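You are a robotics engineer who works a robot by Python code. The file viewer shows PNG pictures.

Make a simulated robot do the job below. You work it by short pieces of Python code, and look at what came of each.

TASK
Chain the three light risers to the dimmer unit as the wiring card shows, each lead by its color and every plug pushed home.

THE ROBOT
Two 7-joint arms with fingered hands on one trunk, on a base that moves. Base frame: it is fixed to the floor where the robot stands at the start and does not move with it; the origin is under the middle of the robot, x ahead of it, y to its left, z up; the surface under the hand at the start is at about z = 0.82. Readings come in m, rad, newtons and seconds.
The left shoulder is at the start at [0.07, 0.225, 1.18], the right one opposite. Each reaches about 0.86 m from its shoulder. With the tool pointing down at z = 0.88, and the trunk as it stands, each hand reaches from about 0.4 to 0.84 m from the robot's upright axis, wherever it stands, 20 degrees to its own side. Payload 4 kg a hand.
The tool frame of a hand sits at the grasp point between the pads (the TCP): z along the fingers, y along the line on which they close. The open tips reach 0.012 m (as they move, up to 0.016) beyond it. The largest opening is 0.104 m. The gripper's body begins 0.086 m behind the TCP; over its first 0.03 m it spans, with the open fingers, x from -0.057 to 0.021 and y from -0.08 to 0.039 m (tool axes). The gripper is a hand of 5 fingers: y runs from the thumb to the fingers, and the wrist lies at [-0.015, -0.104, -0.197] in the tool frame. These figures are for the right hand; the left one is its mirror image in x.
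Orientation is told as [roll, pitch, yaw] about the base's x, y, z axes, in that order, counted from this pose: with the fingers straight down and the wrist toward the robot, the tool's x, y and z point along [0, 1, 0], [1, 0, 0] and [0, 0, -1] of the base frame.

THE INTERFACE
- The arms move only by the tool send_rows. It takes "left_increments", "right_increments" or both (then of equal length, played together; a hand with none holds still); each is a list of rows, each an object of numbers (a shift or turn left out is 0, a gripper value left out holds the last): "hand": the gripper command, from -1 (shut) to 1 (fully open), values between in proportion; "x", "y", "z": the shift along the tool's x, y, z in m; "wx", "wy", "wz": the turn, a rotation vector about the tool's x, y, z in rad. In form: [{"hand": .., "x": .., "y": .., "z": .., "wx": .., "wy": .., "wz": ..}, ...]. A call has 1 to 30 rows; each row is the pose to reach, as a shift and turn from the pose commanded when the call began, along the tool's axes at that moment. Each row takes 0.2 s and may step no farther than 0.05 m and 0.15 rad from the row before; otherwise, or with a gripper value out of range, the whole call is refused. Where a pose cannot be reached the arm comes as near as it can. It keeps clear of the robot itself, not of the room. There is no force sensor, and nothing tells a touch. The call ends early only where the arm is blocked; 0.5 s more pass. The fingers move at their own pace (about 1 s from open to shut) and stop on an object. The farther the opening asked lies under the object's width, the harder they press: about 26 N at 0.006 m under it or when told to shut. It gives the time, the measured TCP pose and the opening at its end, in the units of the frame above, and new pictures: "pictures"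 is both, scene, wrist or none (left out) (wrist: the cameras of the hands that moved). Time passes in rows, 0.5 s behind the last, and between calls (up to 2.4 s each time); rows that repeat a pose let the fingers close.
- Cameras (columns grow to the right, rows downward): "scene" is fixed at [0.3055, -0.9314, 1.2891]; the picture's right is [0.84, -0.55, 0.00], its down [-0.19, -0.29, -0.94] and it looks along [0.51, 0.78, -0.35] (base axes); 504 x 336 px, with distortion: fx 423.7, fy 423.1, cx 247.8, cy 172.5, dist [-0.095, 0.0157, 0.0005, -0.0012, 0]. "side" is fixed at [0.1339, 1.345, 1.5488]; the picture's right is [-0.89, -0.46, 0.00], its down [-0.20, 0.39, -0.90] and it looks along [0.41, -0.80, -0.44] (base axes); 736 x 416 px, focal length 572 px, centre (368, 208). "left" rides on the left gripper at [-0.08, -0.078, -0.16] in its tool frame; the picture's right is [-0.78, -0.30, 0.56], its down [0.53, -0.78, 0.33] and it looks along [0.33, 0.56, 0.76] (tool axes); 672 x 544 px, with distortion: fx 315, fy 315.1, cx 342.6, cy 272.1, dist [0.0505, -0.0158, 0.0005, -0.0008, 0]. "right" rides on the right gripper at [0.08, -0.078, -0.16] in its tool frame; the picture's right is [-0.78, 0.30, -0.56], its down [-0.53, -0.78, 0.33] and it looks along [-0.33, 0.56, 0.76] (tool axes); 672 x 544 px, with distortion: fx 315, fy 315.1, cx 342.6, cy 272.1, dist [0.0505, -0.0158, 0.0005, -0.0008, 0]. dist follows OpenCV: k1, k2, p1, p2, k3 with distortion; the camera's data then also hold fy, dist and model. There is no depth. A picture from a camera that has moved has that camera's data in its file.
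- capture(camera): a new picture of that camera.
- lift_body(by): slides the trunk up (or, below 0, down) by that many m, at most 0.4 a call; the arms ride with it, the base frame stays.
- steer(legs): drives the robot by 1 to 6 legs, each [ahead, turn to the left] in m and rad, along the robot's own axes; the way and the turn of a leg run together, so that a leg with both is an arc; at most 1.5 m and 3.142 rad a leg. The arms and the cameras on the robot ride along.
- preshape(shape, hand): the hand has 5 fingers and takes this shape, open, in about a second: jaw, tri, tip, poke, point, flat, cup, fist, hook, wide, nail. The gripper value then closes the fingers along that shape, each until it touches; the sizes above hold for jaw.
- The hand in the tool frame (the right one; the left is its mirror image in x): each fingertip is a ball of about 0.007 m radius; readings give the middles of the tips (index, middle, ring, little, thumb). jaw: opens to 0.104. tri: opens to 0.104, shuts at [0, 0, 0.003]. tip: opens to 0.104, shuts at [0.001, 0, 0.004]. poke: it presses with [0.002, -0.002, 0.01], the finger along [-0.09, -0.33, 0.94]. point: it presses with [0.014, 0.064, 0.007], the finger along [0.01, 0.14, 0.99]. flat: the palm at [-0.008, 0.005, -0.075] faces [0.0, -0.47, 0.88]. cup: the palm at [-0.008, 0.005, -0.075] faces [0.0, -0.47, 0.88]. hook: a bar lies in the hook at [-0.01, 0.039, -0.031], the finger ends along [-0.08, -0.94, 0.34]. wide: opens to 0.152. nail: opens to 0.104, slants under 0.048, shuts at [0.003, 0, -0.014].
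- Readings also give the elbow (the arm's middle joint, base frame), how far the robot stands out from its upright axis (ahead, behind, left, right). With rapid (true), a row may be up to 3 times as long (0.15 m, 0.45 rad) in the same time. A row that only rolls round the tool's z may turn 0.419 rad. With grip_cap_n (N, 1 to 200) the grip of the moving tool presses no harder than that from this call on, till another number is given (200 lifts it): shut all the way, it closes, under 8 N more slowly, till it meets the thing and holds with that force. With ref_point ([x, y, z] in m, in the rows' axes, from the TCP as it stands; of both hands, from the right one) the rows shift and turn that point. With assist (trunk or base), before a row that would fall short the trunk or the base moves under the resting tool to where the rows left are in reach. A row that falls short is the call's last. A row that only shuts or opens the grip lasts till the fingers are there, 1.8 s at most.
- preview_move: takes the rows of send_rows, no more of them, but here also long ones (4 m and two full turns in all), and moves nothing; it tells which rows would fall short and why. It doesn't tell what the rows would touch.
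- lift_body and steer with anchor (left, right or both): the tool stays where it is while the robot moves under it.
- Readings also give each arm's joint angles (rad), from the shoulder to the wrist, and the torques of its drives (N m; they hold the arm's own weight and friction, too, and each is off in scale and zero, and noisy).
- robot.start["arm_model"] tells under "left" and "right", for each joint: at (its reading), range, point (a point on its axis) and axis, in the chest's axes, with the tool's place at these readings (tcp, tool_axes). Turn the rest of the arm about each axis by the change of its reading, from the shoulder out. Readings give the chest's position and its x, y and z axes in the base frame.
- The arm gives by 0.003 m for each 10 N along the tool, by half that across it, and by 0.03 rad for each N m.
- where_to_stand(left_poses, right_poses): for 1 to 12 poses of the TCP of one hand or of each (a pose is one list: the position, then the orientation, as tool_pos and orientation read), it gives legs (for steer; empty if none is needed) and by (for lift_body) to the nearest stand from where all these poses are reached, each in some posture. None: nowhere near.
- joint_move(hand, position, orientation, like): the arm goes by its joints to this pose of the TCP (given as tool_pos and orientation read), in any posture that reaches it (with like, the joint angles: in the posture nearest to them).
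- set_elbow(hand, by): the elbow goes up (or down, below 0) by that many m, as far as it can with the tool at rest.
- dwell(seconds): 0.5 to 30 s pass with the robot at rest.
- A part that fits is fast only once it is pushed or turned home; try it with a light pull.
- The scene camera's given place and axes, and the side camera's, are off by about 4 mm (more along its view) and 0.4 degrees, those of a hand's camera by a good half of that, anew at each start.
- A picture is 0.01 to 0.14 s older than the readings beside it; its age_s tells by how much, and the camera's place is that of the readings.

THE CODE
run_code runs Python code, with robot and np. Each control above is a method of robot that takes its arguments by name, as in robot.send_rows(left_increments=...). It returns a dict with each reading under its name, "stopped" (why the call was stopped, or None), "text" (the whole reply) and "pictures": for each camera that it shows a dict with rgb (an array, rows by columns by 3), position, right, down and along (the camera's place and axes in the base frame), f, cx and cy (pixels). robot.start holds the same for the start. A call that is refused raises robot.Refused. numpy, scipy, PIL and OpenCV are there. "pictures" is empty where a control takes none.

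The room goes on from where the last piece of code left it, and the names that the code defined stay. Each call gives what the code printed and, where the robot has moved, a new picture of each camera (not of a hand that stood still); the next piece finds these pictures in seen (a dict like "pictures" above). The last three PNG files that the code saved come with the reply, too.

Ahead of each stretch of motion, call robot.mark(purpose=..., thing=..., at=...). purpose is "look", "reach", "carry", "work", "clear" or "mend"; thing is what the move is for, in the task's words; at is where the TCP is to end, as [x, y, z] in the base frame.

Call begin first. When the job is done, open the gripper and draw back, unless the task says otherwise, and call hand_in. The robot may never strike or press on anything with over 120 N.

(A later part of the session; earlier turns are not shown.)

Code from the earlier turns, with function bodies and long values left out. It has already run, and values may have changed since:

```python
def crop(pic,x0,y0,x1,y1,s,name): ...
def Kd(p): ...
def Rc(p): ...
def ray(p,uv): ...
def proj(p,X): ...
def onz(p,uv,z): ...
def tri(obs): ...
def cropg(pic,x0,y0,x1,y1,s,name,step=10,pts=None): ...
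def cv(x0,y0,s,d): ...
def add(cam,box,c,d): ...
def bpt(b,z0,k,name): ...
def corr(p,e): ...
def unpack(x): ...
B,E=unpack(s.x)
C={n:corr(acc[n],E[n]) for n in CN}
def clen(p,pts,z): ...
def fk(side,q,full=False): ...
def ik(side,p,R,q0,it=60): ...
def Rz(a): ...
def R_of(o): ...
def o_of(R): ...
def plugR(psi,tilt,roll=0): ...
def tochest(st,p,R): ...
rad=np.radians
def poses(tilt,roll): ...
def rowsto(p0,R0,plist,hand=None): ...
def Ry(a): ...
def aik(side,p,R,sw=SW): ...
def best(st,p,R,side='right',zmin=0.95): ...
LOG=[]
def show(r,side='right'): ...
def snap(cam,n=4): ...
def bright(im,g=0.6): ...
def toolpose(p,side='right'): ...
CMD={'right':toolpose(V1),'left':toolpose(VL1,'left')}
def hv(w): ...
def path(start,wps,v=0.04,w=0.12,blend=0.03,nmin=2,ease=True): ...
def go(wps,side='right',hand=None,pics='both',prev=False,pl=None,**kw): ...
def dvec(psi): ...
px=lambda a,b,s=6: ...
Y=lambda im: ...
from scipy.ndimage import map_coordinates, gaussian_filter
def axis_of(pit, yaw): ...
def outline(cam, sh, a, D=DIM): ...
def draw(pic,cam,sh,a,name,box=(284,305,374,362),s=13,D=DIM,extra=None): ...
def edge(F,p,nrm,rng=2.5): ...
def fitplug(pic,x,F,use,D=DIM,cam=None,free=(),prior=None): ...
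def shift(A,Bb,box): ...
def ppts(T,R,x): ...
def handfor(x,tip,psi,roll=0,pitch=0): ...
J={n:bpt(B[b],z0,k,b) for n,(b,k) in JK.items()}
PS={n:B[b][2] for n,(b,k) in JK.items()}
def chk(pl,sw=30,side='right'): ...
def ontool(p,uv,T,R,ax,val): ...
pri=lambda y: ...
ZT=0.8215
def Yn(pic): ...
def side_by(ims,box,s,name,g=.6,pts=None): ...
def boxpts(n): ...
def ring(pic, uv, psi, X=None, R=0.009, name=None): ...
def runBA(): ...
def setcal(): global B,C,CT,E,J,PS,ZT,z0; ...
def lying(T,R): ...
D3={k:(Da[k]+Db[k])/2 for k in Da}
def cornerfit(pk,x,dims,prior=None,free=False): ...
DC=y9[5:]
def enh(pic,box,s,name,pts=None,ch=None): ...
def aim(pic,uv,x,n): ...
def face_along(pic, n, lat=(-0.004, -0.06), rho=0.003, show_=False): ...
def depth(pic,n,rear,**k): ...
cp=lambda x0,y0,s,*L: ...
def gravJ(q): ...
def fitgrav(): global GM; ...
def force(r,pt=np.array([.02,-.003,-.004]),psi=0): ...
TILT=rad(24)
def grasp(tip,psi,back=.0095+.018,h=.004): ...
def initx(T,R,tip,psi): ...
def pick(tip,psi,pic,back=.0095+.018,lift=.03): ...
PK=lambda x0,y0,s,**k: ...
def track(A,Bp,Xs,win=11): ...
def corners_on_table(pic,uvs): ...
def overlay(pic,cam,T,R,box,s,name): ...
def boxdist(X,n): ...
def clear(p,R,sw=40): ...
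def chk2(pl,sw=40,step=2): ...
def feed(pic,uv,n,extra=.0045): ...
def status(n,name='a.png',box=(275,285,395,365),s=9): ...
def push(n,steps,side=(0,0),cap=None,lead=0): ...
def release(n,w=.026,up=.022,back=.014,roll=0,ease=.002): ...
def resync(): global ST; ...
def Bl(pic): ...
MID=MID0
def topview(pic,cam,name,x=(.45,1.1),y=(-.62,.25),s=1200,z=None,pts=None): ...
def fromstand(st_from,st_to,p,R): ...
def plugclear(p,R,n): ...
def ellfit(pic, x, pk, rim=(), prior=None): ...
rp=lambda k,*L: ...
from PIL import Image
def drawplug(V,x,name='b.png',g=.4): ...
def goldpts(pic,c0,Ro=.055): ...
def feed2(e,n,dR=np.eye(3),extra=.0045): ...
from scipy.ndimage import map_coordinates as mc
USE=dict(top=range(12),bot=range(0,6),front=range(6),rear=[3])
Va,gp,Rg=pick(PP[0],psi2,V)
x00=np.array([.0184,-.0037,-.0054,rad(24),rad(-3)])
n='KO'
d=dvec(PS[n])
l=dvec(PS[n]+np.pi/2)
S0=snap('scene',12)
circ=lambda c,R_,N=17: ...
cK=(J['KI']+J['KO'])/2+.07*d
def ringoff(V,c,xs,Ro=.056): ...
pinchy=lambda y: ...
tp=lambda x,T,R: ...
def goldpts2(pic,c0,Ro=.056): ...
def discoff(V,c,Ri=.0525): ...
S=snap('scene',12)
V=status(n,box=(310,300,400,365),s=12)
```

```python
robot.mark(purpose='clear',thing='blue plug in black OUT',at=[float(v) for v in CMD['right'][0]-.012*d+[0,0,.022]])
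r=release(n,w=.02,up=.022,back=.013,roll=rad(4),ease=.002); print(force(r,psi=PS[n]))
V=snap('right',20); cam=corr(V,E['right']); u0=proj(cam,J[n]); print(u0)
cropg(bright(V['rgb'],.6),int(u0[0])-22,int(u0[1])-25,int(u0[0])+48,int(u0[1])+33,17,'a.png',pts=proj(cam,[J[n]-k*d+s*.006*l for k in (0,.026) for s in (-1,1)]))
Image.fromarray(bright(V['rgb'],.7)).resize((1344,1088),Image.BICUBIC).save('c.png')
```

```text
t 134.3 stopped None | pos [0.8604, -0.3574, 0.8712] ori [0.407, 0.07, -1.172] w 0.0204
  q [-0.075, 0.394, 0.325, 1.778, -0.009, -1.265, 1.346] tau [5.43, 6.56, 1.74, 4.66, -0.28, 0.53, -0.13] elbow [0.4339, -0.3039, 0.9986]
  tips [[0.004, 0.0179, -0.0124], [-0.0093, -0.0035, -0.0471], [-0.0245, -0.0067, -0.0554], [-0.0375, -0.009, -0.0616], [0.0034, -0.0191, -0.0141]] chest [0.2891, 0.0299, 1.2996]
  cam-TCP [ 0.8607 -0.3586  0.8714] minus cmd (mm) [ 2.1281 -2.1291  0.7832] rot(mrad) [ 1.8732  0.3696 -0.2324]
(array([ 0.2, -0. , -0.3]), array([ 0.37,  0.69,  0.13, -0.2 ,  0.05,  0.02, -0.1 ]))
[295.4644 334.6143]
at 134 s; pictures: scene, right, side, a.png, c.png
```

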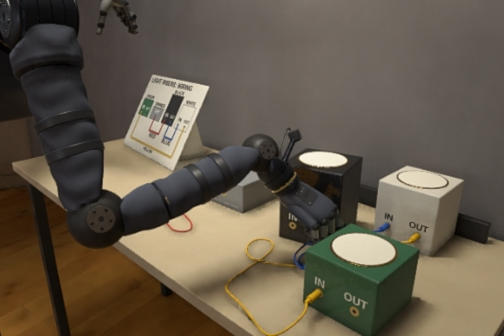

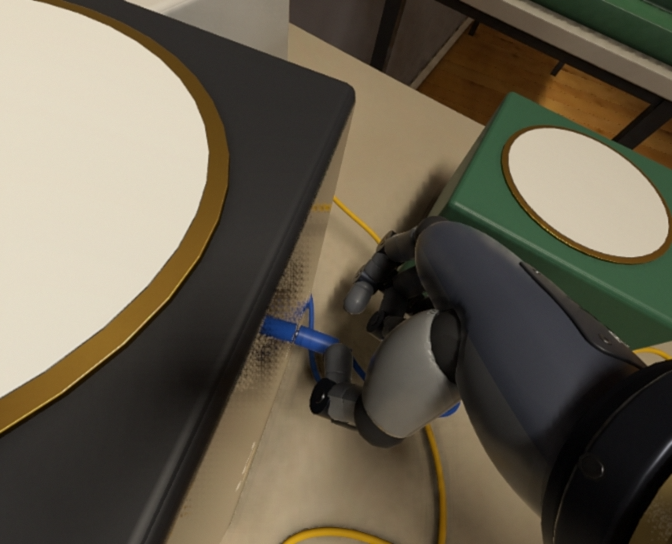

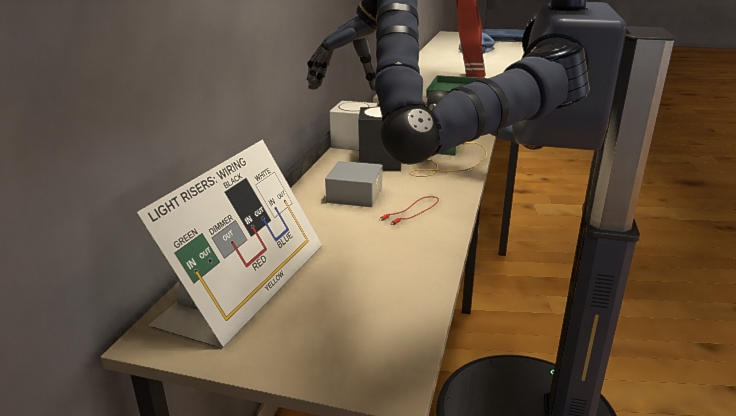

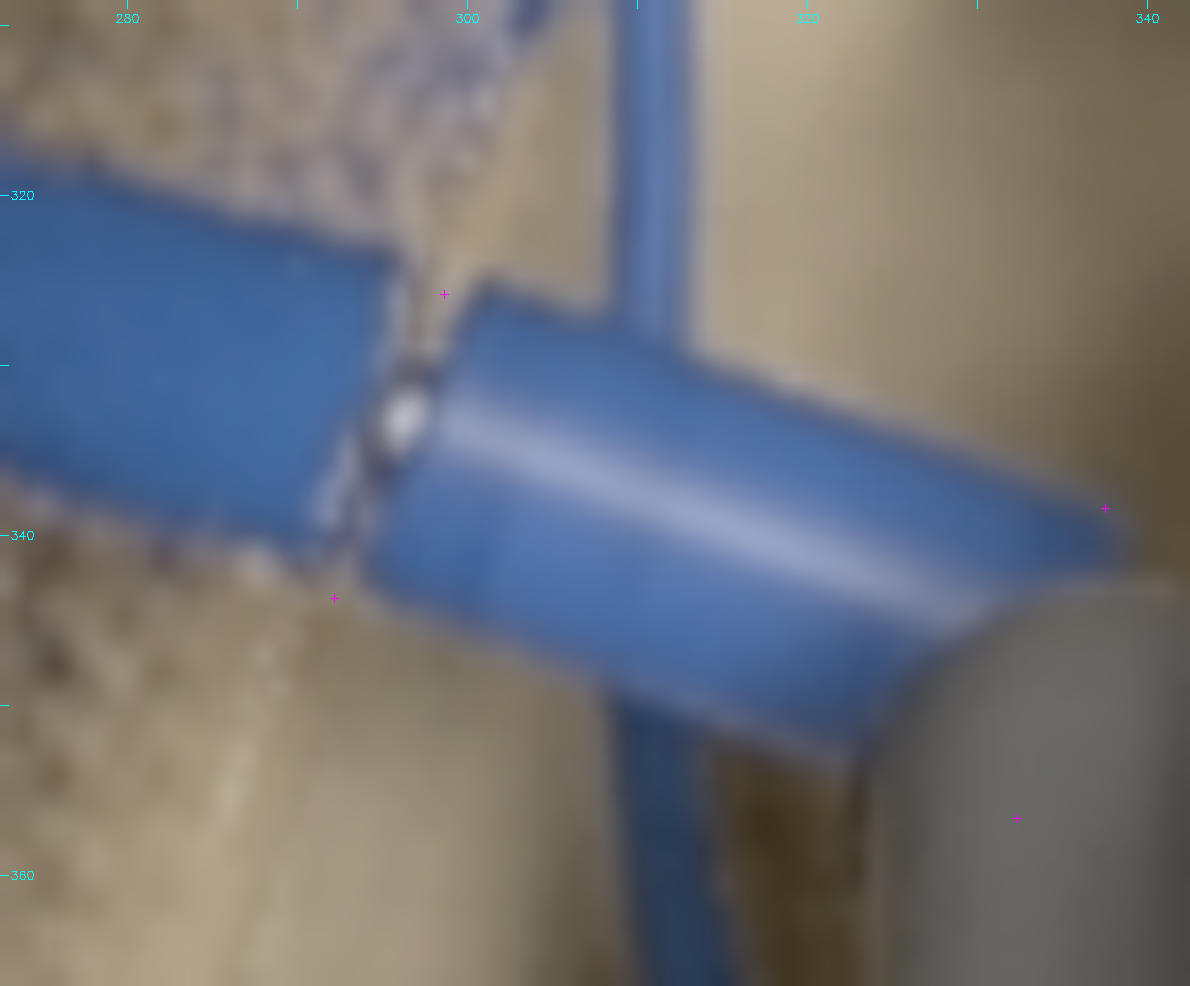

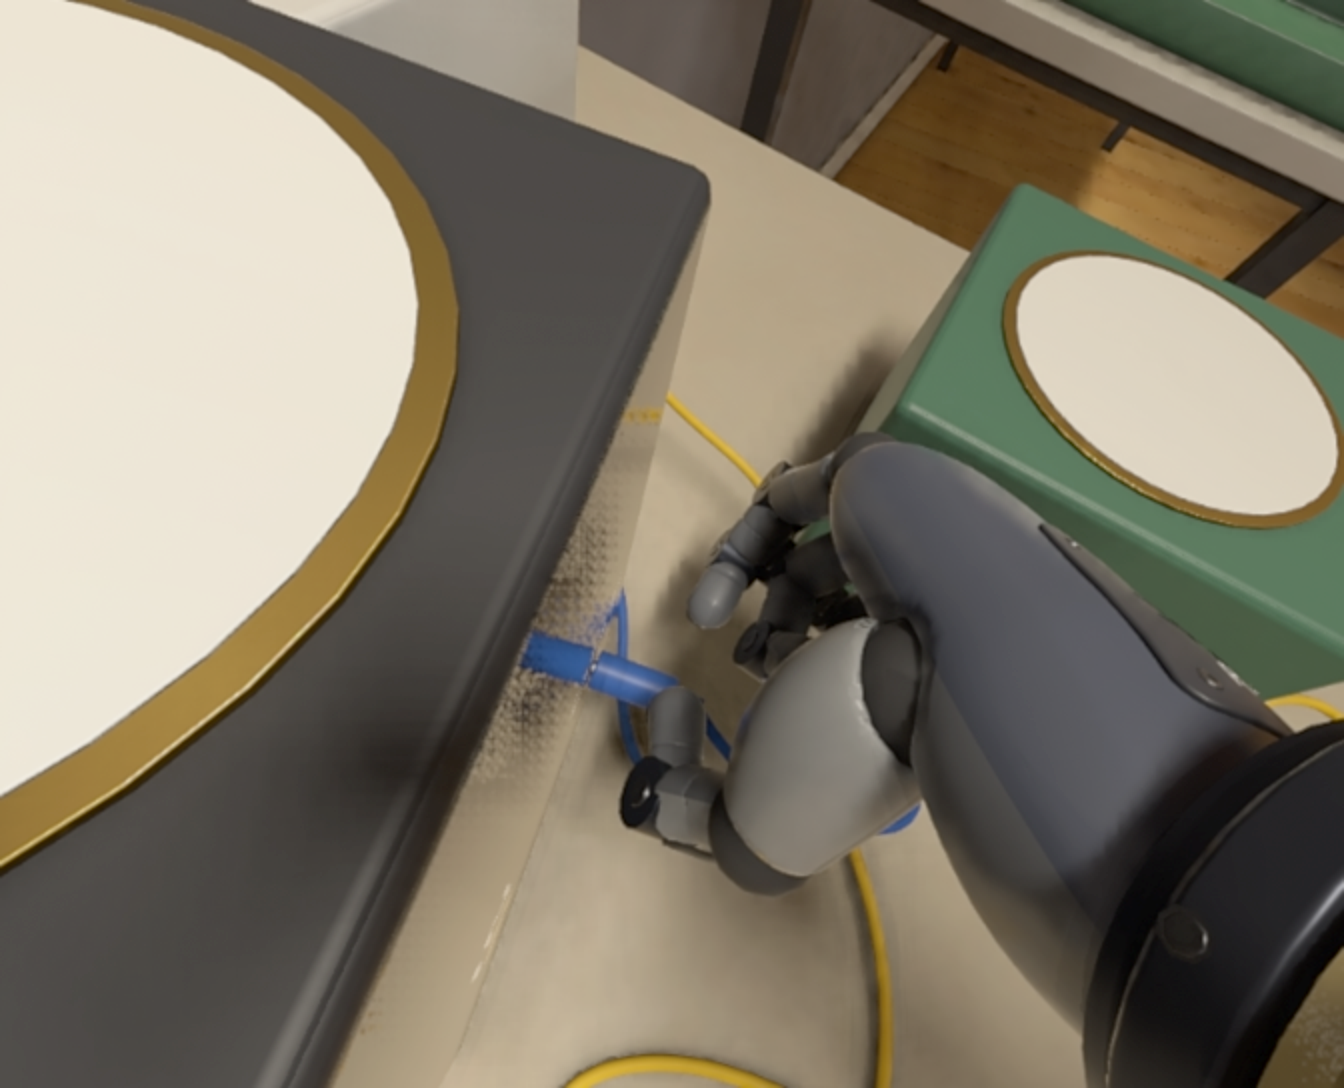

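```python
outs=[]
for i,nm in ((14,'GI'),(15,'GI'),(16,'GI'),(26,'WO'),(27,'WO'),(28,'WO')):
    pic=LOG[i][2]['pictures'].get('right')
    if pic is None: continue
    cam_=corr(pic,E['right']); u0=proj(cam_,J[nm]); print(i,nm,LOG[i][1][0].round(3),u0.round(1),(Rz(PS[nm]).T@(cam_['position']-J[nm])*1000).round(0),force(LOG[i][2],psi=PS[nm])[0])
    a=bright(pic['rgb'],.6)[int(u0[1])-18:int(u0[1])+18,int(u0[0])-16:int(u0[0])+20]
    if a.shape[:2]==(36,36): outs.append(np.array(Image.fromarray(a).resize((432,432),Image.BICUBIC)))
while len(outs)<6: outs.append(np.zeros((432,432,3),np.uint8))
Image.fromarray(np.vstack([np.hstack(outs[:3]),np.hstack(outs[3:6])])).save('a.png')
ks=np.arange(-.004,.0041,.0004)
for s0 in (-.0045,.0045):
    prof=np.mean([[mc(V['rgb'][...,c].astype(float),proj(cam,J['KO']+(s0+s)*l+[0,0,.003]-ks[:,None]*d)[:,::-1].T,order=3) for c in range(3)] for s in (-.0005,0,.0005)],0)
    print(s0,(prof[2]-prof[0]).round(0))
print((ks*1000).round(1))
```

```text
14 GI [ 0.734 -0.502  0.85 ] [334.  327.4] [ 26.  73. 166.] [16.1 -2.4 -1.5]
15 GI [ 0.721 -0.504  0.85 ] [330.8 325.8] [ 22.  74. 166.] [-4.1 -0.   2.7]
16 GI [ 0.679 -0.513  0.884] [252.5 318.7] [-23.  73. 200.] [ 0.6 -0.5 -0.7]
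26 WO [ 1.025 -0.469  0.845] [317.4 316.5] [ -5.  21. 180.] [-2.9  0.4 -0.7]
27 WO [ 1.014 -0.476  0.867] [292.5 323. ] [-19.  15. 202.] [-0.5  0.8  0.5]
28 WO [0.815 0.135 0.94 ] [588.  100.9] [-133.  698.  263.] [ 0.7  0.  -0.8]
-0.0045 [ 69.  69.  68.  65.  58.  46.  31.  14.  -3. -13. -15.  -7.  11.  32.  50.  62.  69.  71.  71.  72.  72.]
0.0045 [75. 74. 74. 72. 70. 65. 58. 48. 38. 28. 24. 29. 42. 56. 68. 75. 79. 80. 80. 80. 79.]
[-4.  -3.6 -3.2 -2.8 -2.4 -2.  -1.6 -1.2 -0.8 -0.4  0.   0.4  0.8  1.2  1.6  2.   2.4  2.8  3.2  3.6  4. ]
at 134 s; pictures: a.png
```

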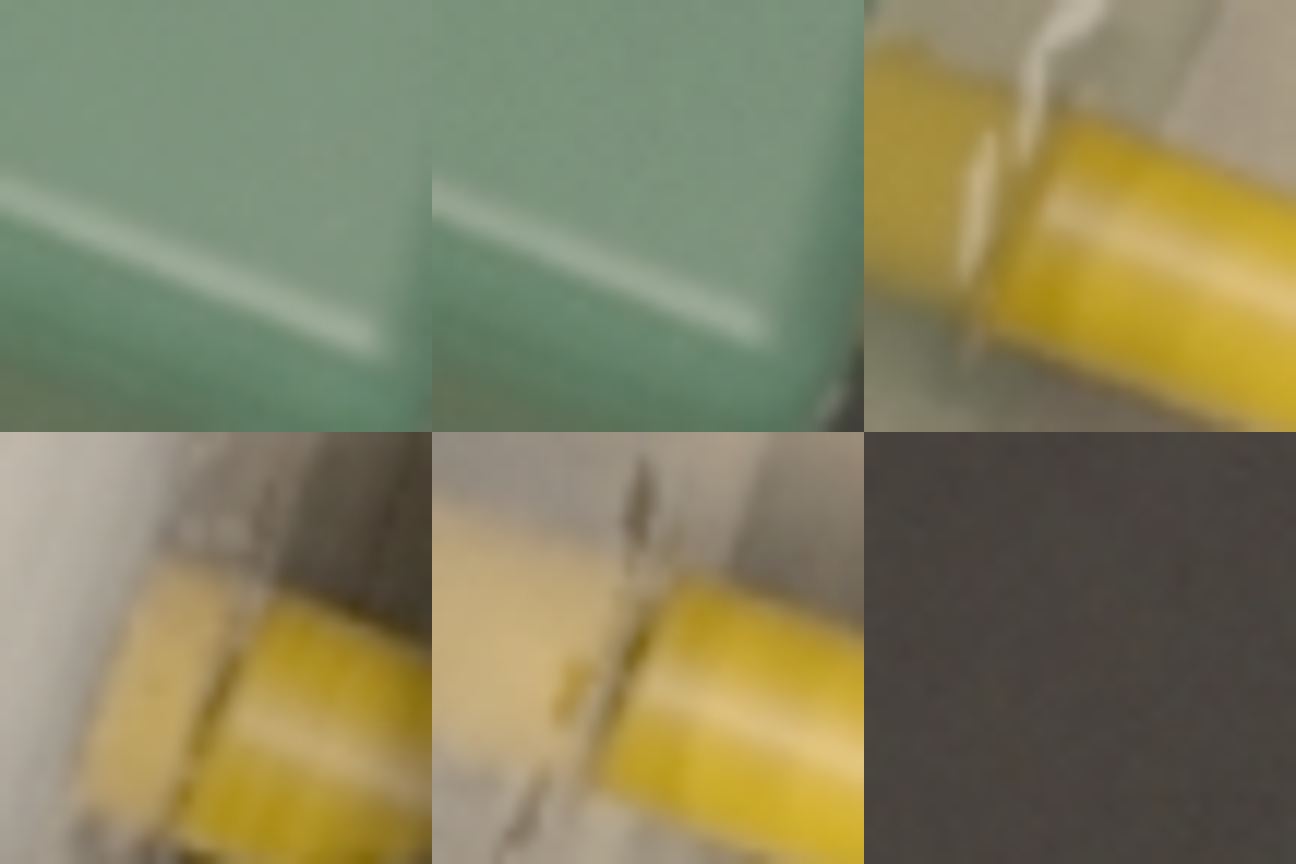

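```python
def seam(pic,nm,sgn,lat=0,show=False):
    cam_=corr(pic,E['right']); d_=dvec(PS[nm]); l_=dvec(PS[nm]+np.pi/2); im=pic['rgb'].astype(float); F=sgn*(im[...,2]-im[...,0])
    # lateral centre of the plug
    ss=np.arange(-.011,.0111,.0002); g=np.mean([mc(F,proj(cam_,J[nm]-k*d_+ss[:,None]*l_)[:,::-1].T,order=1) for k in (.004,.005,.006)],0)
    h=(np.percentile(g,85)+np.percentile(g,10))/2; idx=np.where(g>h)[0]; c=(ss[idx[0]]+ss[idx[-1]])/2
    ks=np.arange(-.005,.0051,.0002); out=[]
    for s0 in (-.0042,.0042):
        pr=np.mean([mc(F,proj(cam_,J[nm]+(c+s0+s)*l_+[0,0,.002]-ks[:,None]*d_)[:,::-1].T,order=3) for s in (-.0004,0,.0004)],0)
        bg=np.mean([mc(F,proj(cam_,J[nm]+(c+np.sign(s0)*.0105)*l_-ks[20:31,None]*d_)[:,::-1].T,order=1)])
        i=12+pr[12:-12].argmin(); A=np.median(pr[:6]); Bq=np.median(pr[-6:])
        wL=((A-pr[:i])/(A-bg)).clip(0).sum()*.2; wR=((Bq-pr[i:])/(Bq-bg)).clip(0).sum()*.2; out.append((round(wL+wR,2),int(A),int(pr[i]),int(Bq),int(bg)))
    print(nm,'cam',(Rz(PS[nm]).T@(cam_['position']-J[nm])*1000).round(0),'c',round(c*1000,1),out,'gap',round((out[0][0]+out[1][0])/4,2))
seam(V,'KO',1); seam(LOG[42][2]['pictures']['right'],'WI',1); seam(LOG[42][2]['pictures']['right'],'WO',-1); seam(LOG[27][2]['pictures']['right'],'WO',-1); seam(LOG[26][2]['pictures']['right'],'WO',-1); seam(LOG[16][2]['pictures']['right'],'GI',-1)
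```

```text
KO cam [-10.  58. 195.] c -0.8 [(np.float64(2.37), 64, -16, 70, -30), (np.float64(1.26), 84, 26, 85, -36)] gap 0.91
WI cam [-12. -10. 204.] c 0.5 [(np.float64(2.45), 21, -12, 66, -21), (np.float64(1.26), 30, 11, 83, -26)] gap 0.93
WO cam [-12.  60. 204.] c 0.2 [(np.float64(1.88), 81, 58, 124, 36), (np.float64(1.03), 88, 78, 135, 28)] gap 0.73
WO cam [-19.  15. 202.] c 1.0 [(np.float64(1.86), 75, 61, 136, 32), (np.float64(1.64), 84, 71, 149, 39)] gap 0.88
WO cam [ -5.  21. 180.] c 2.4 [(np.float64(1.18), 29, 65, 118, 25), (np.float64(0.77), 30, 84, 128, 21)] gap 0.49
GI cam [-23.  73. 200.] c 0.0 [(np.float64(1.08), 68, 83, 134, 32), (np.float64(1.24), 80, 80, 143, 19)] gap 0.58
at 134 s; pictures: none, as the robot has not moved
```

```python
for i in (29,30,31,32,43,44): print(i,LOG[i][2]['right_fingertips'][0],LOG[i][2]['right_fingertips'][4],LOG[i][2]['right_width'])
pic=LOG[46][2]['pictures']['right']; cam_=corr(Va,E['right'])
R1t=np.array([.7395,.101,ZT+.006]); R2t=np.array([.701,.109,ZT+.006])
cropg(bright(Va['rgb'],.7),125,40,235,115,11,'a.png',pts=proj(cam_,[t-k*dvec(rad(81.5)) for t in (R1t,R2t) for k in (0,.0095,.0355,.0455)]))
p29=LOG[30][2]['pictures'].get('right') or LOG[29][2]['pictures']['right']
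cropg(bright(p29['rgb'],.6),270,220,420,400,6,'b.png')
SC=snap('scene',10); SD=snap('side',10); topview(SD,C['side'],'c.png')
```

```text
29 [0.0034, 0.0168, -0.0144] [0.0025, -0.0177, -0.0145] 0.0196
30 [0.0034, 0.0168, -0.0144] [0.0031, -0.0164, -0.0143] 0.0202
31 [0.0036, 0.0108, -0.0142] [0.0029, -0.0126, -0.0154] 0.0118
32 [0.0034, 0.01, -0.0138] [0.0029, -0.0126, -0.0154] 0.0082
43 [0.0011, 0.0195, -0.014] [0.0027, -0.0211, -0.0148] 0.027
44 [0.0025, 0.0129, -0.0153] [0.0029, -0.0158, -0.016] 0.0175
at 134 s; pictures: a.png, b.png, c.png
```

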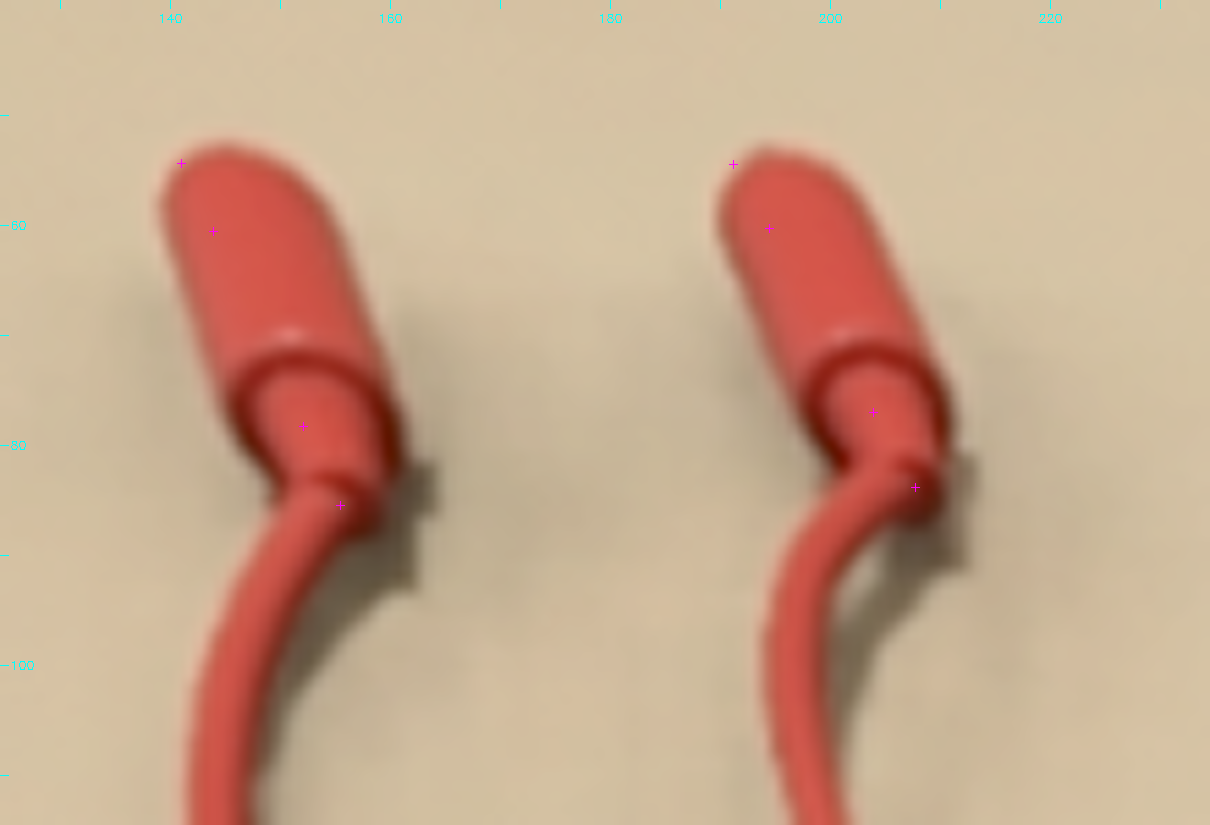

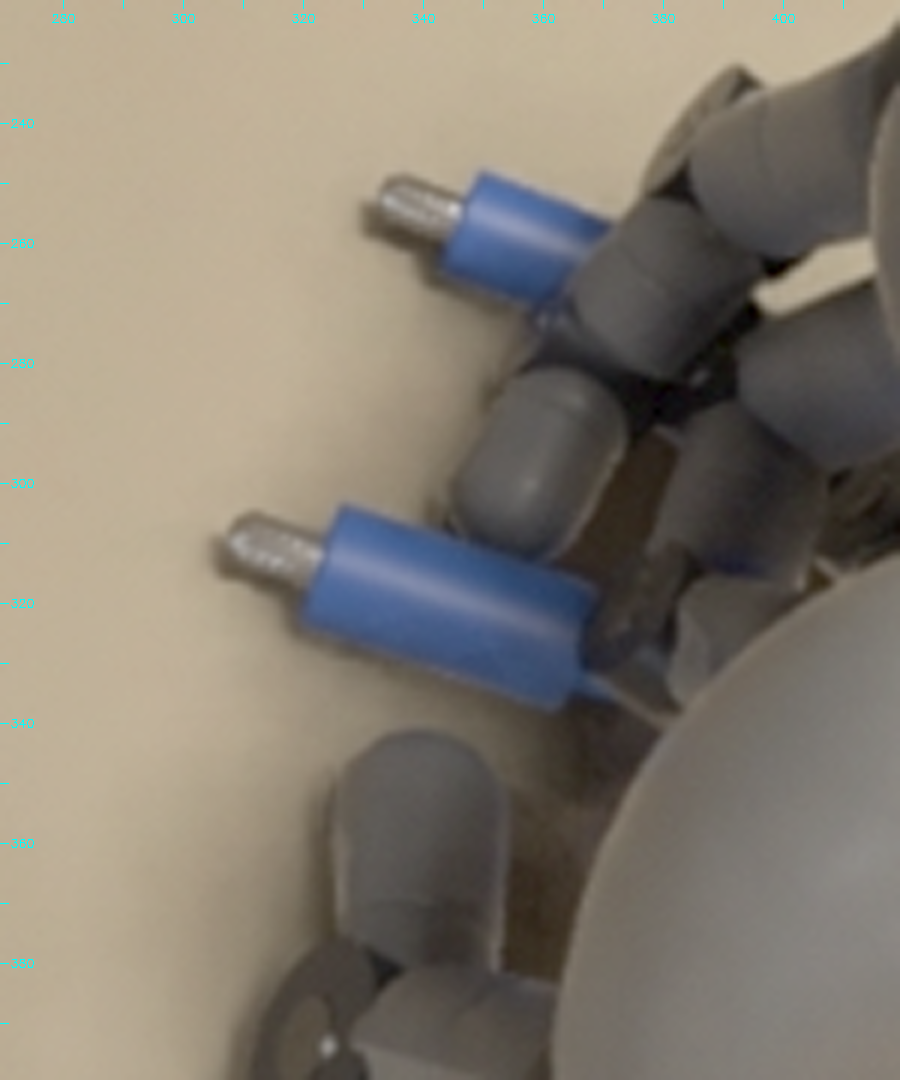

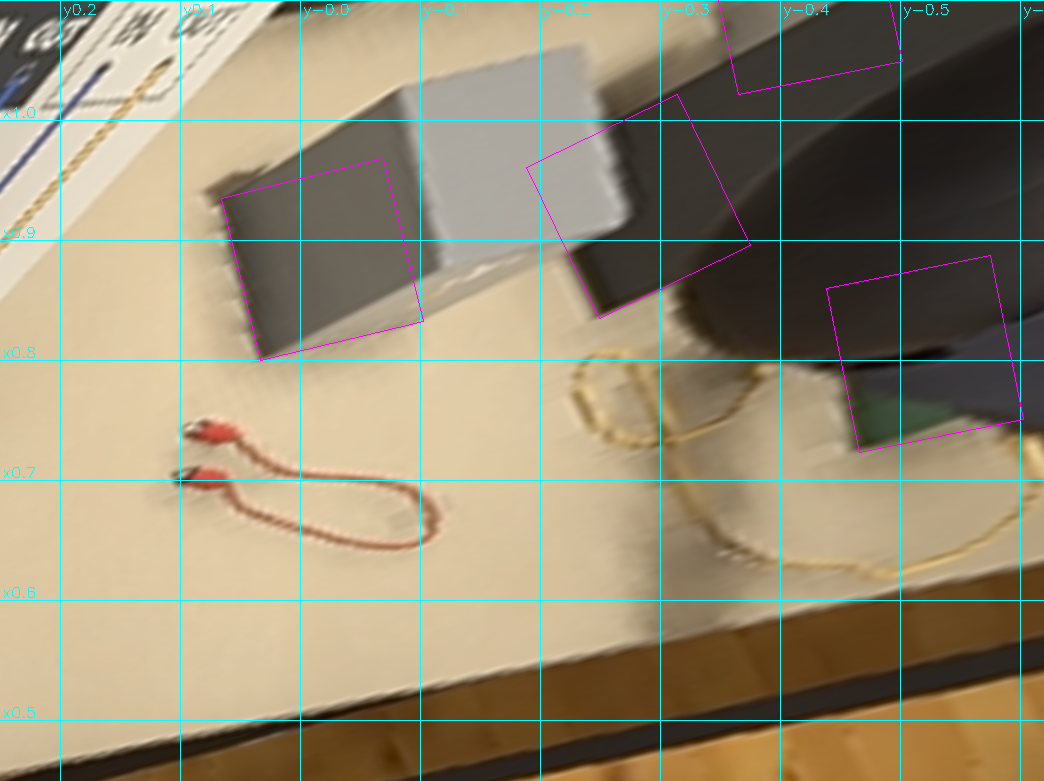

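```python
MID0=MID.copy(); MID=np.array([.0027,.002,-.0147])
psi=rad(81.5); gp,Rg=grasp(R2t,psi); print(gp)
wps=[(np.array([.815,-.335,.895]),plugR(rad(30),TILT,rad(5))),(np.array([.745,-.19,.90]),plugR(rad(52),TILT,rad(6))),(np.array([.705,.0,.885]),plugR(rad(75),TILT,rad(3))),(gp+[0,0,.032],Rg)]
pl=go(wps,prev=True,v=.045,w=.135); chk2(pl)
print('--- later poses')
for P_,ps_,ro in (((.675,.0,.95),78,20),((.675,-.10,1.0),70,30),((.70,-.20,.98),55,28),((.765,-.275,.90),35,12),((.815,-.299,.847),25.8,6)):
    o,m,q=clear(np.array(P_),plugR(rad(ps_),TILT,rad(ro))); print(P_,{k:v for k,v in o.items() if v[0]<45},m,q)
for ro in (-8,0,8,16):
  for k in (-.016,.012):
    p_,R_=handfor(x00,J['DO']+k*dvec(PS['DO']),PS['DO'],rad(ro)); o,m,q=clear(p_,R_); print('DO',ro,k,{k:v for k,v in o.items() if v[0]<45},m,q)
```

```text
[0.6955 0.0856 0.8102]
14 rows
every row is in reach
right fingertips at the last pose, as now bent (base frame): [[0.712, 0.079, 0.856], [0.688, 0.057, 0.882], [0.682, 0.04, 0.884], [0.678, 0.027, 0.885], [0.677, 0.083, 0.858]]
[ 0.847 -0.351  0.877] {'K': (27, 14), 'G': (34, 13)} (np.float64(0.68), array([-0.16,  0.54,  0.24,  1.83,  0.08, -1.26,  1.49]))
[ 0.802 -0.307  0.896] {} (np.float64(0.46), array([-0.31,  0.48,  0.29,  2.05,  0.16, -1.27,  1.36]))
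[ 0.765 -0.232  0.899] {'K': (40, 2)} (np.float64(0.31), array([-0.39,  0.47,  0.18,  2.21,  0.15, -1.27,  1.31]))
[ 0.737 -0.153  0.897] {} (np.float64(0.22), array([-0.39,  0.52, -0.05,  2.29,  0.07, -1.26,  1.37]))
[ 0.72  -0.071  0.891] {} (np.float64(0.23), array([-0.23,  0.61, -0.41,  2.29, -0.05, -1.28,  1.51]))
[0.704 0.009 0.879] {} (np.float64(0.3), array([ 0.02,  0.62, -0.8 ,  2.21, -0.13, -1.31,  1.63]))
[0.697 0.073 0.848] {'T': (34, 0)} (np.float64(0.47), array([ 0.21,  0.54, -1.08,  2.05, -0.22, -1.28,  1.75]))
[0.695 0.086 0.842] {'T': (27, 14)} (np.float64(0.5), array([ 0.24,  0.52, -1.12,  2.01, -0.23, -1.27,  1.77]))
--- later poses
(0.675, 0.0, 0.95) {} 0.12755697100758923 [ 0.0903  0.6134 -0.5482  2.3857  0.4005 -1.617   1.4939]
(0.675, -0.1, 1.0) {} 0.056639828358529876 [-0.0887  0.6344  0.0398  2.4566  0.808  -1.8211  1.3753]
(0.7, -0.2, 0.98) {} 0.14125851492861674 [-0.3105  0.5552  0.4139  2.372   0.7705 -1.741   1.2379]
(0.765, -0.275, 0.9) {} 0.35218453006519956 [-0.3699  0.4614  0.3087  2.1611  0.2504 -1.3676  1.3764]
(0.815, -0.299, 0.847) {'K': (34, 14), 'T': (31, 0)} 0.6083547101229476 [-0.245   0.4821  0.1392  1.9049  0.0046 -1.2411  1.601 ]
DO -8 -0.016 {'D': (34, 14), 'T': (30, 14)} -0.055966153166553845 [ 0.3938  0.3419 -1.0543  1.7006 -0.2801 -2.0631  2.5348]
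DO -8 0.012 {'D': (6, 14), 'T': (30, 14)} -0.00764184327403461 [ 0.4326  0.3067 -1.0194  1.6146 -0.2794 -2.0148  2.4969]
DO 0 -0.016 {'D': (34, 14), 'T': (32, 14)} 0.016305633010269993 [ 0.3648  0.3879 -0.988   1.7784 -0.1826 -1.9908  2.5612]
DO 0 0.012 {'D': (6, 14), 'T': (32, 14)} 0.05814031830441557 [ 0.4078  0.353  -0.9577  1.6923 -0.177  -1.949   2.522 ]
DO 8 -0.016 {'D': (34, 14), 'T': (30, 0)} 0.1000485247992513 [ 0.3271  0.4312 -0.9112  1.8436 -0.0848 -1.9071  2.5767]
DO 8 0.012 {'D': (6, 14), 'T': (30, 0)} 0.1349461404078205 [ 0.3757  0.3968 -0.8872  1.7571 -0.0739 -1.8722  2.538 ]
DO 16 -0.016 {'D': (34, 14), 'T': (27, 1)} 0.1937285996340541 [ 0.2807  0.4698 -0.8243  1.8951  0.015  -1.8134  2.5794]
DO 16 0.012 {'D': (6, 14), 'T': (27, 1)} 0.22145433945241244 [ 0.3365  0.4366 -0.8084  1.808   0.0311 -1.7857  2.5429]
at 134 s; pictures: scene, side
```

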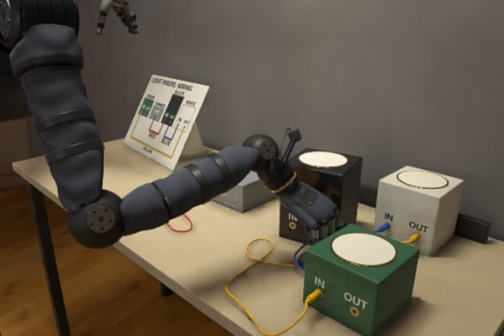

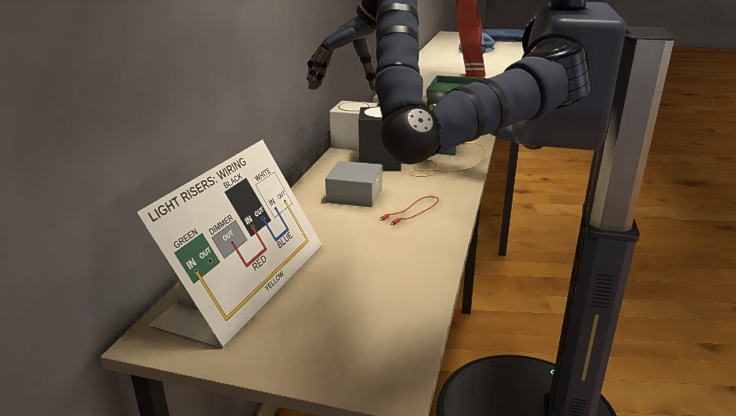

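```python
robot.mark(purpose='reach',thing='near plug of the red lead',at=[float(v) for v in gp])
r=go(None,pl=pl,hand=hv(.021),grip_cap_n=5)
V=snap('right',8); T,R=toolpose(V); x0=initx(T,R,R2t,psi)
cam=corr(V,E['right']); u0=proj(cam,R2t-.022*dvec(psi)); print(u0)
box=(int(u0[0])-50,int(u0[1])-35,int(u0[0])+50,int(u0[1])+35)
cropg(bright(V['rgb'],.6),*box,12,'a.png',pts=proj(cam,[R2t-k*dvec(psi) for k in (0,.0095,.0355,.0455)]))
```

```text
t 137.7 stopped None | pos [0.6959, 0.084, 0.8444] ori [0.414, 0.002, -0.145] w 0.0204
  q [-0.145, 0.215, -0.651, 2.016, -0.335, -1.141, 1.257] tau [3.76, -1.58, 0.34, 5.2, -0.23, 0.64, 0.0] elbow [0.3898, -0.236, 0.9771]
  tips [[0.0036, 0.0183, -0.0126], [-0.0093, -0.0035, -0.0471], [-0.0245, -0.0067, -0.0554], [-0.0375, -0.009, -0.0616], [0.0034, -0.0191, -0.0141]] chest [0.2898, 0.03, 1.3006]
  cam-TCP [0.6948 0.0852 0.8436] minus cmd (mm) [-0.7014 -0.3468  1.3614] rot(mrad) [-3.2107  3.4831  1.927 ]
[330.5384 338.4626]
at 138 s; pictures: scene, right, side, a.png
```

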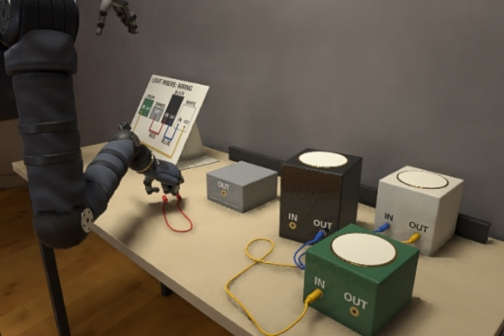

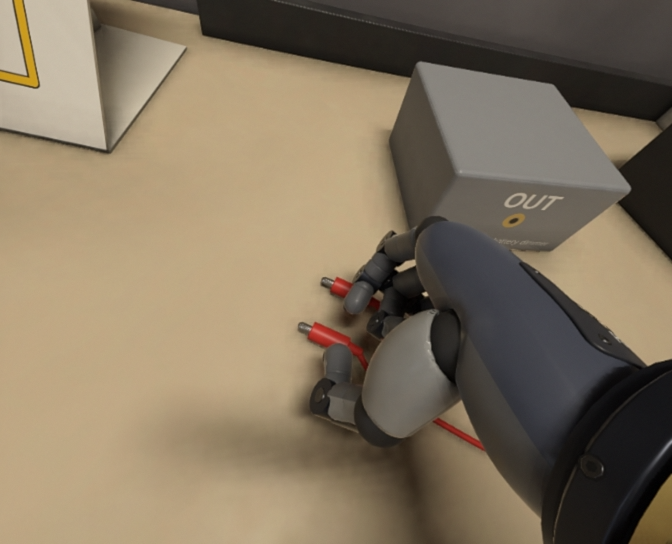

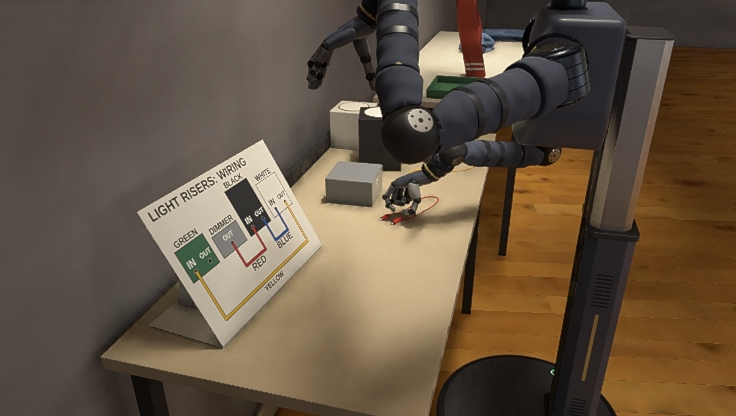

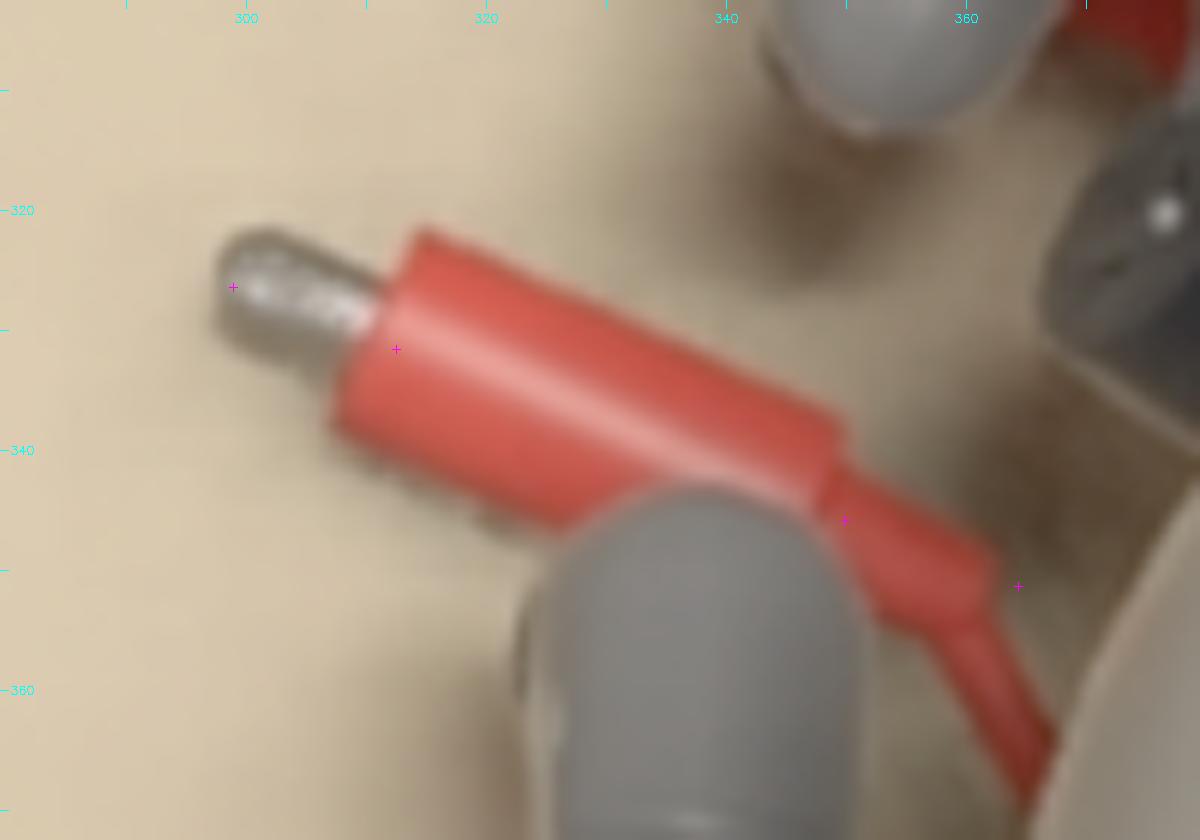

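```python
def Rd(pic):
    im=pic['rgb'].astype(float); return gaussian_filter(im[...,0]-im[...,1],0.4)
xa=cornerfit(PK(box[0],box[1],12,FT=(426,226),FB=(326,425),RT=(846,415),tip=(215,268)),x0,DC,lying(T,R))
xb,_,_=fitplug(V,xa,Rd(V),USE,D=D3,prior=lying(T,R))
PP=ppts(T,R,xb); psi2=np.arctan2(*(PP[0]-PP[2])[1::-1]); print(PP,np.degrees(psi2))
assert np.linalg.norm(xb[:3]-xa[:3])<.001 and abs(psi2-psi)<rad(7)
Va,gp,Rg=pick(PP[0],psi2,V)
cropg(bright(Va['rgb'],.5),290,240,400,360,8,'a.png')
```

```text
sh [ 8.3139  3.3411 22.0605] pit,yaw [23.7718  3.6561] dims [] tip [16.9155  3.9416 25.8493] rms 1.23 sd [0.1122 0.1317 0.1028]
sh(mm) [ 8.2405  3.56   22.0235] pit,yaw [23.7721  3.8799] sd [0.0566 0.064  0.0927] [0.2838 0.2473] rms 0.42 {}
   tip(mm) [16.84    4.1973 25.8113]
[[0.7027 0.1102 0.8268]
 [0.7006 0.101  0.8268]
 [0.6952 0.076  0.8268]
 [0.6931 0.0663 0.8268]] 77.73013337568456
t 139.5 stopped None | pos [0.6967, 0.0866, 0.8145] ori [0.42, -0.004, -0.216] w 0.0109
  q [-0.136, 0.209, -0.693, 1.908, -0.428, -1.087, 1.408] tau [1.64, -0.03, -0.12, 3.61, 0.0, -0.05, -0.29] elbow [0.3899, -0.2362, 0.9749]
  tips [[0.0033, 0.0103, -0.013], [-0.0093, -0.0035, -0.0471], [-0.0245, -0.0067, -0.0554], [-0.0375, -0.009, -0.0616], [0.0036, -0.0143, -0.0148]] chest [0.2868, 0.0288, 1.3005]
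  cam-TCP [0.6964 0.086  0.8125] minus cmd (mm) [ 0.077  -1.6114  3.0224] rot(mrad) [ 0.8158 -2.4158 -2.4348]
(array([-1.1, -0.6, -3.9]), array([ 0.14,  0.8 ,  0.38,  0.14,  0.1 ,  0.11, -0.09]))
at 140 s; pictures: scene, right, side, a.png
```

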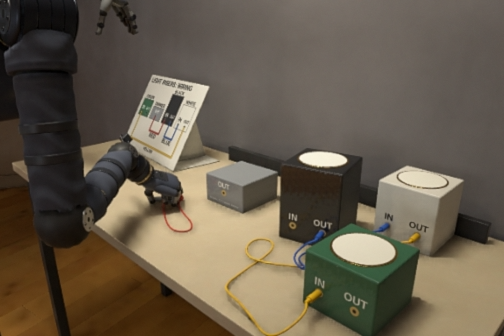

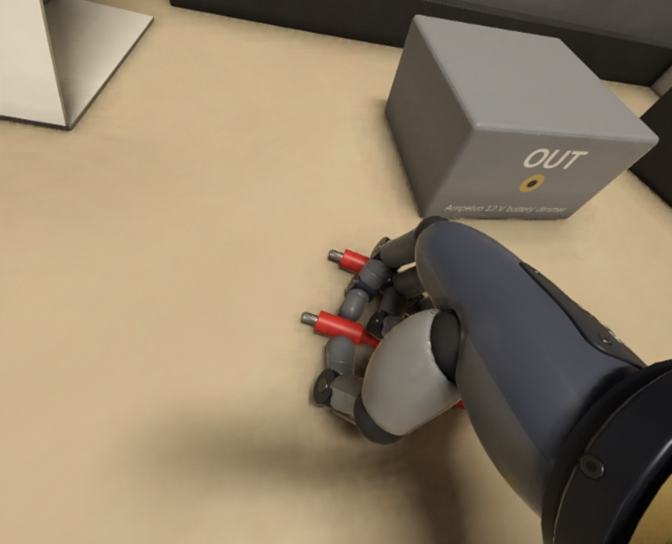

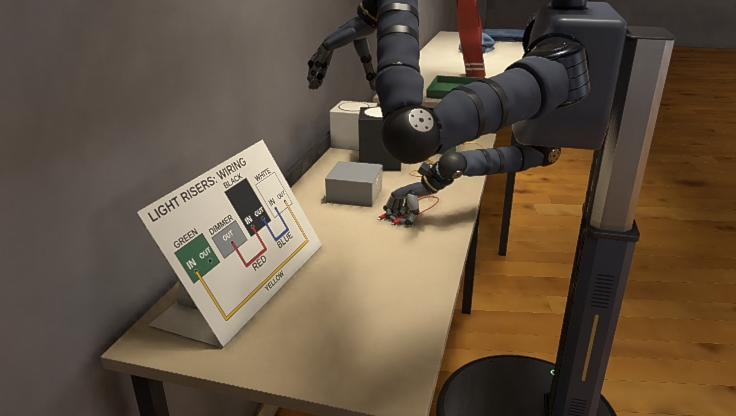

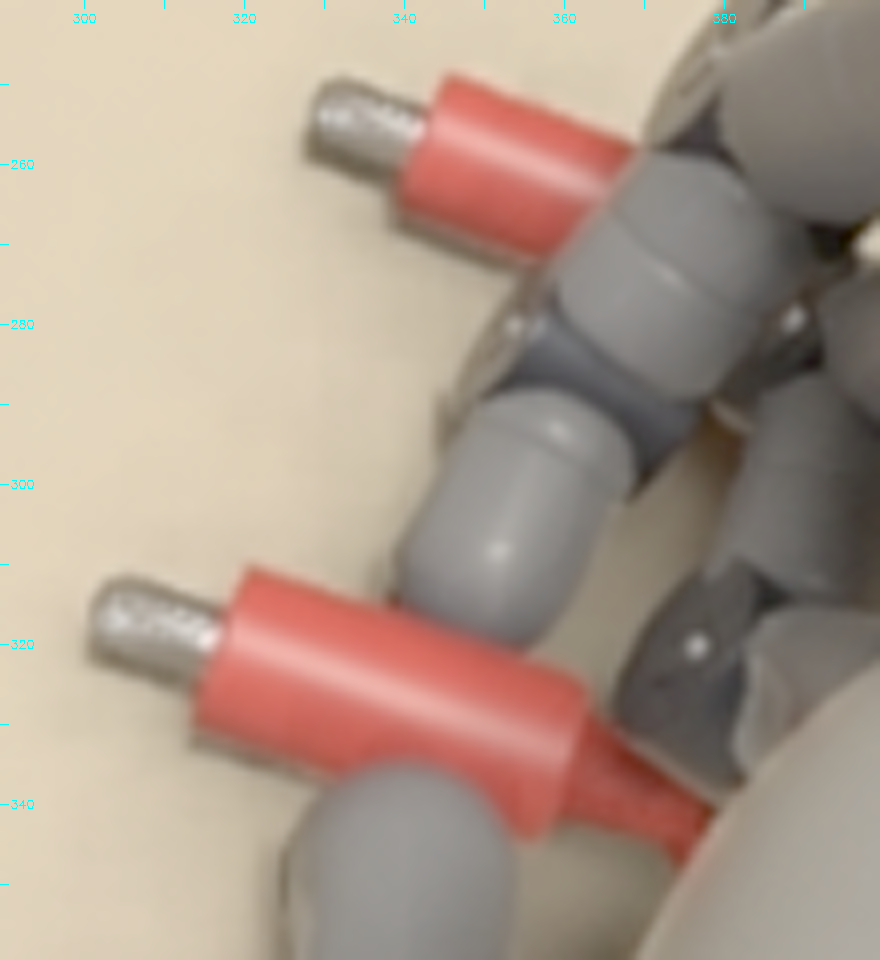

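```python
T,R=toolpose(Va); xl,_,_=fitplug(Va,x00,Rd(Va),dict(top=[0,1,2,3,10,11],bot=range(0,4),front=range(6),rear=[0,3]),D=D3,prior=lying(T,R))
robot.mark(purpose='carry',thing='red lead plug to black IN',at=[.815,-.299,.847])
r=go(None,pl=[(gp+[0,0,k],Rg) for k in (.0025,.006,.011)],pics='wrist'); V5=snap('right',8)
r=go(None,pl=[(gp+[0,0,k],Rg) for k in (.015,.021,.028,.034)],hand=-1,grip_cap_n=12)
V=snap('right',8); cropg(bright(V5['rgb'],.5),292,302,376,357,14,'a.png'); cropg(bright(V['rgb'],.5),292,302,376,357,14,'b.png')
```

```text
sh(mm) [18.871  -2.4963 -7.3033] pit,yaw [23.9754 -1.8973] sd [0.0623 0.0655 0.0993] [0.3097 0.2801] rms 0.88 {}
   tip(mm) [27.472  -2.8081 -3.4783]
t 140.6 stopped None | pos [0.6981, 0.0858, 0.8214] ori [0.417, 0.0, -0.214] w 0.0082
  q [-0.122, 0.222, -0.703, 1.936, -0.414, -1.124, 1.407] tau [3.9, -0.96, 0.25, 5.38, -0.32, 0.53, -0.08] elbow [0.3952, -0.2391, 0.9726]
  tips [[0.0031, 0.0102, -0.0133], [-0.0094, -0.0047, -0.0535], [-0.0245, -0.0067, -0.0623], [-0.0358, -0.0071, -0.0671], [0.0029, -0.0134, -0.016]] chest [0.2904, 0.0303, 1.301]
  cam-TCP [0.6983 0.0866 0.821 ] minus cmd (mm) [ 1.9721 -1.0193  0.565 ] rot(mrad) [-2.6035 -0.522  -1.0587]
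t 141.8 stopped None | pos [0.6961, 0.087, 0.845] ori [0.417, 0.0, -0.214] w 0.0072
  q [-0.119, 0.215, -0.698, 2.005, -0.396, -1.194, 1.367] tau [4.13, -1.91, 0.08, 5.56, -0.26, 0.51, -0.08] elbow [0.3982, -0.2356, 0.9754]
  tips [[0.0041, 0.0085, -0.0139], [-0.008, -0.0033, -0.0571], [-0.0254, -0.0041, -0.0642], [-0.0369, -0.0057, -0.0691], [0.0029, -0.0134, -0.016]] chest [0.2903, 0.0305, 1.301]
  cam-TCP [0.6972 0.0862 0.8445] minus cmd (mm) [ 0.9142 -1.3731  1.0406] rot(mrad) [-2.7722  2.5549 -1.3778]
at 142 s; pictures: scene, right, side, a.png, b.png
```

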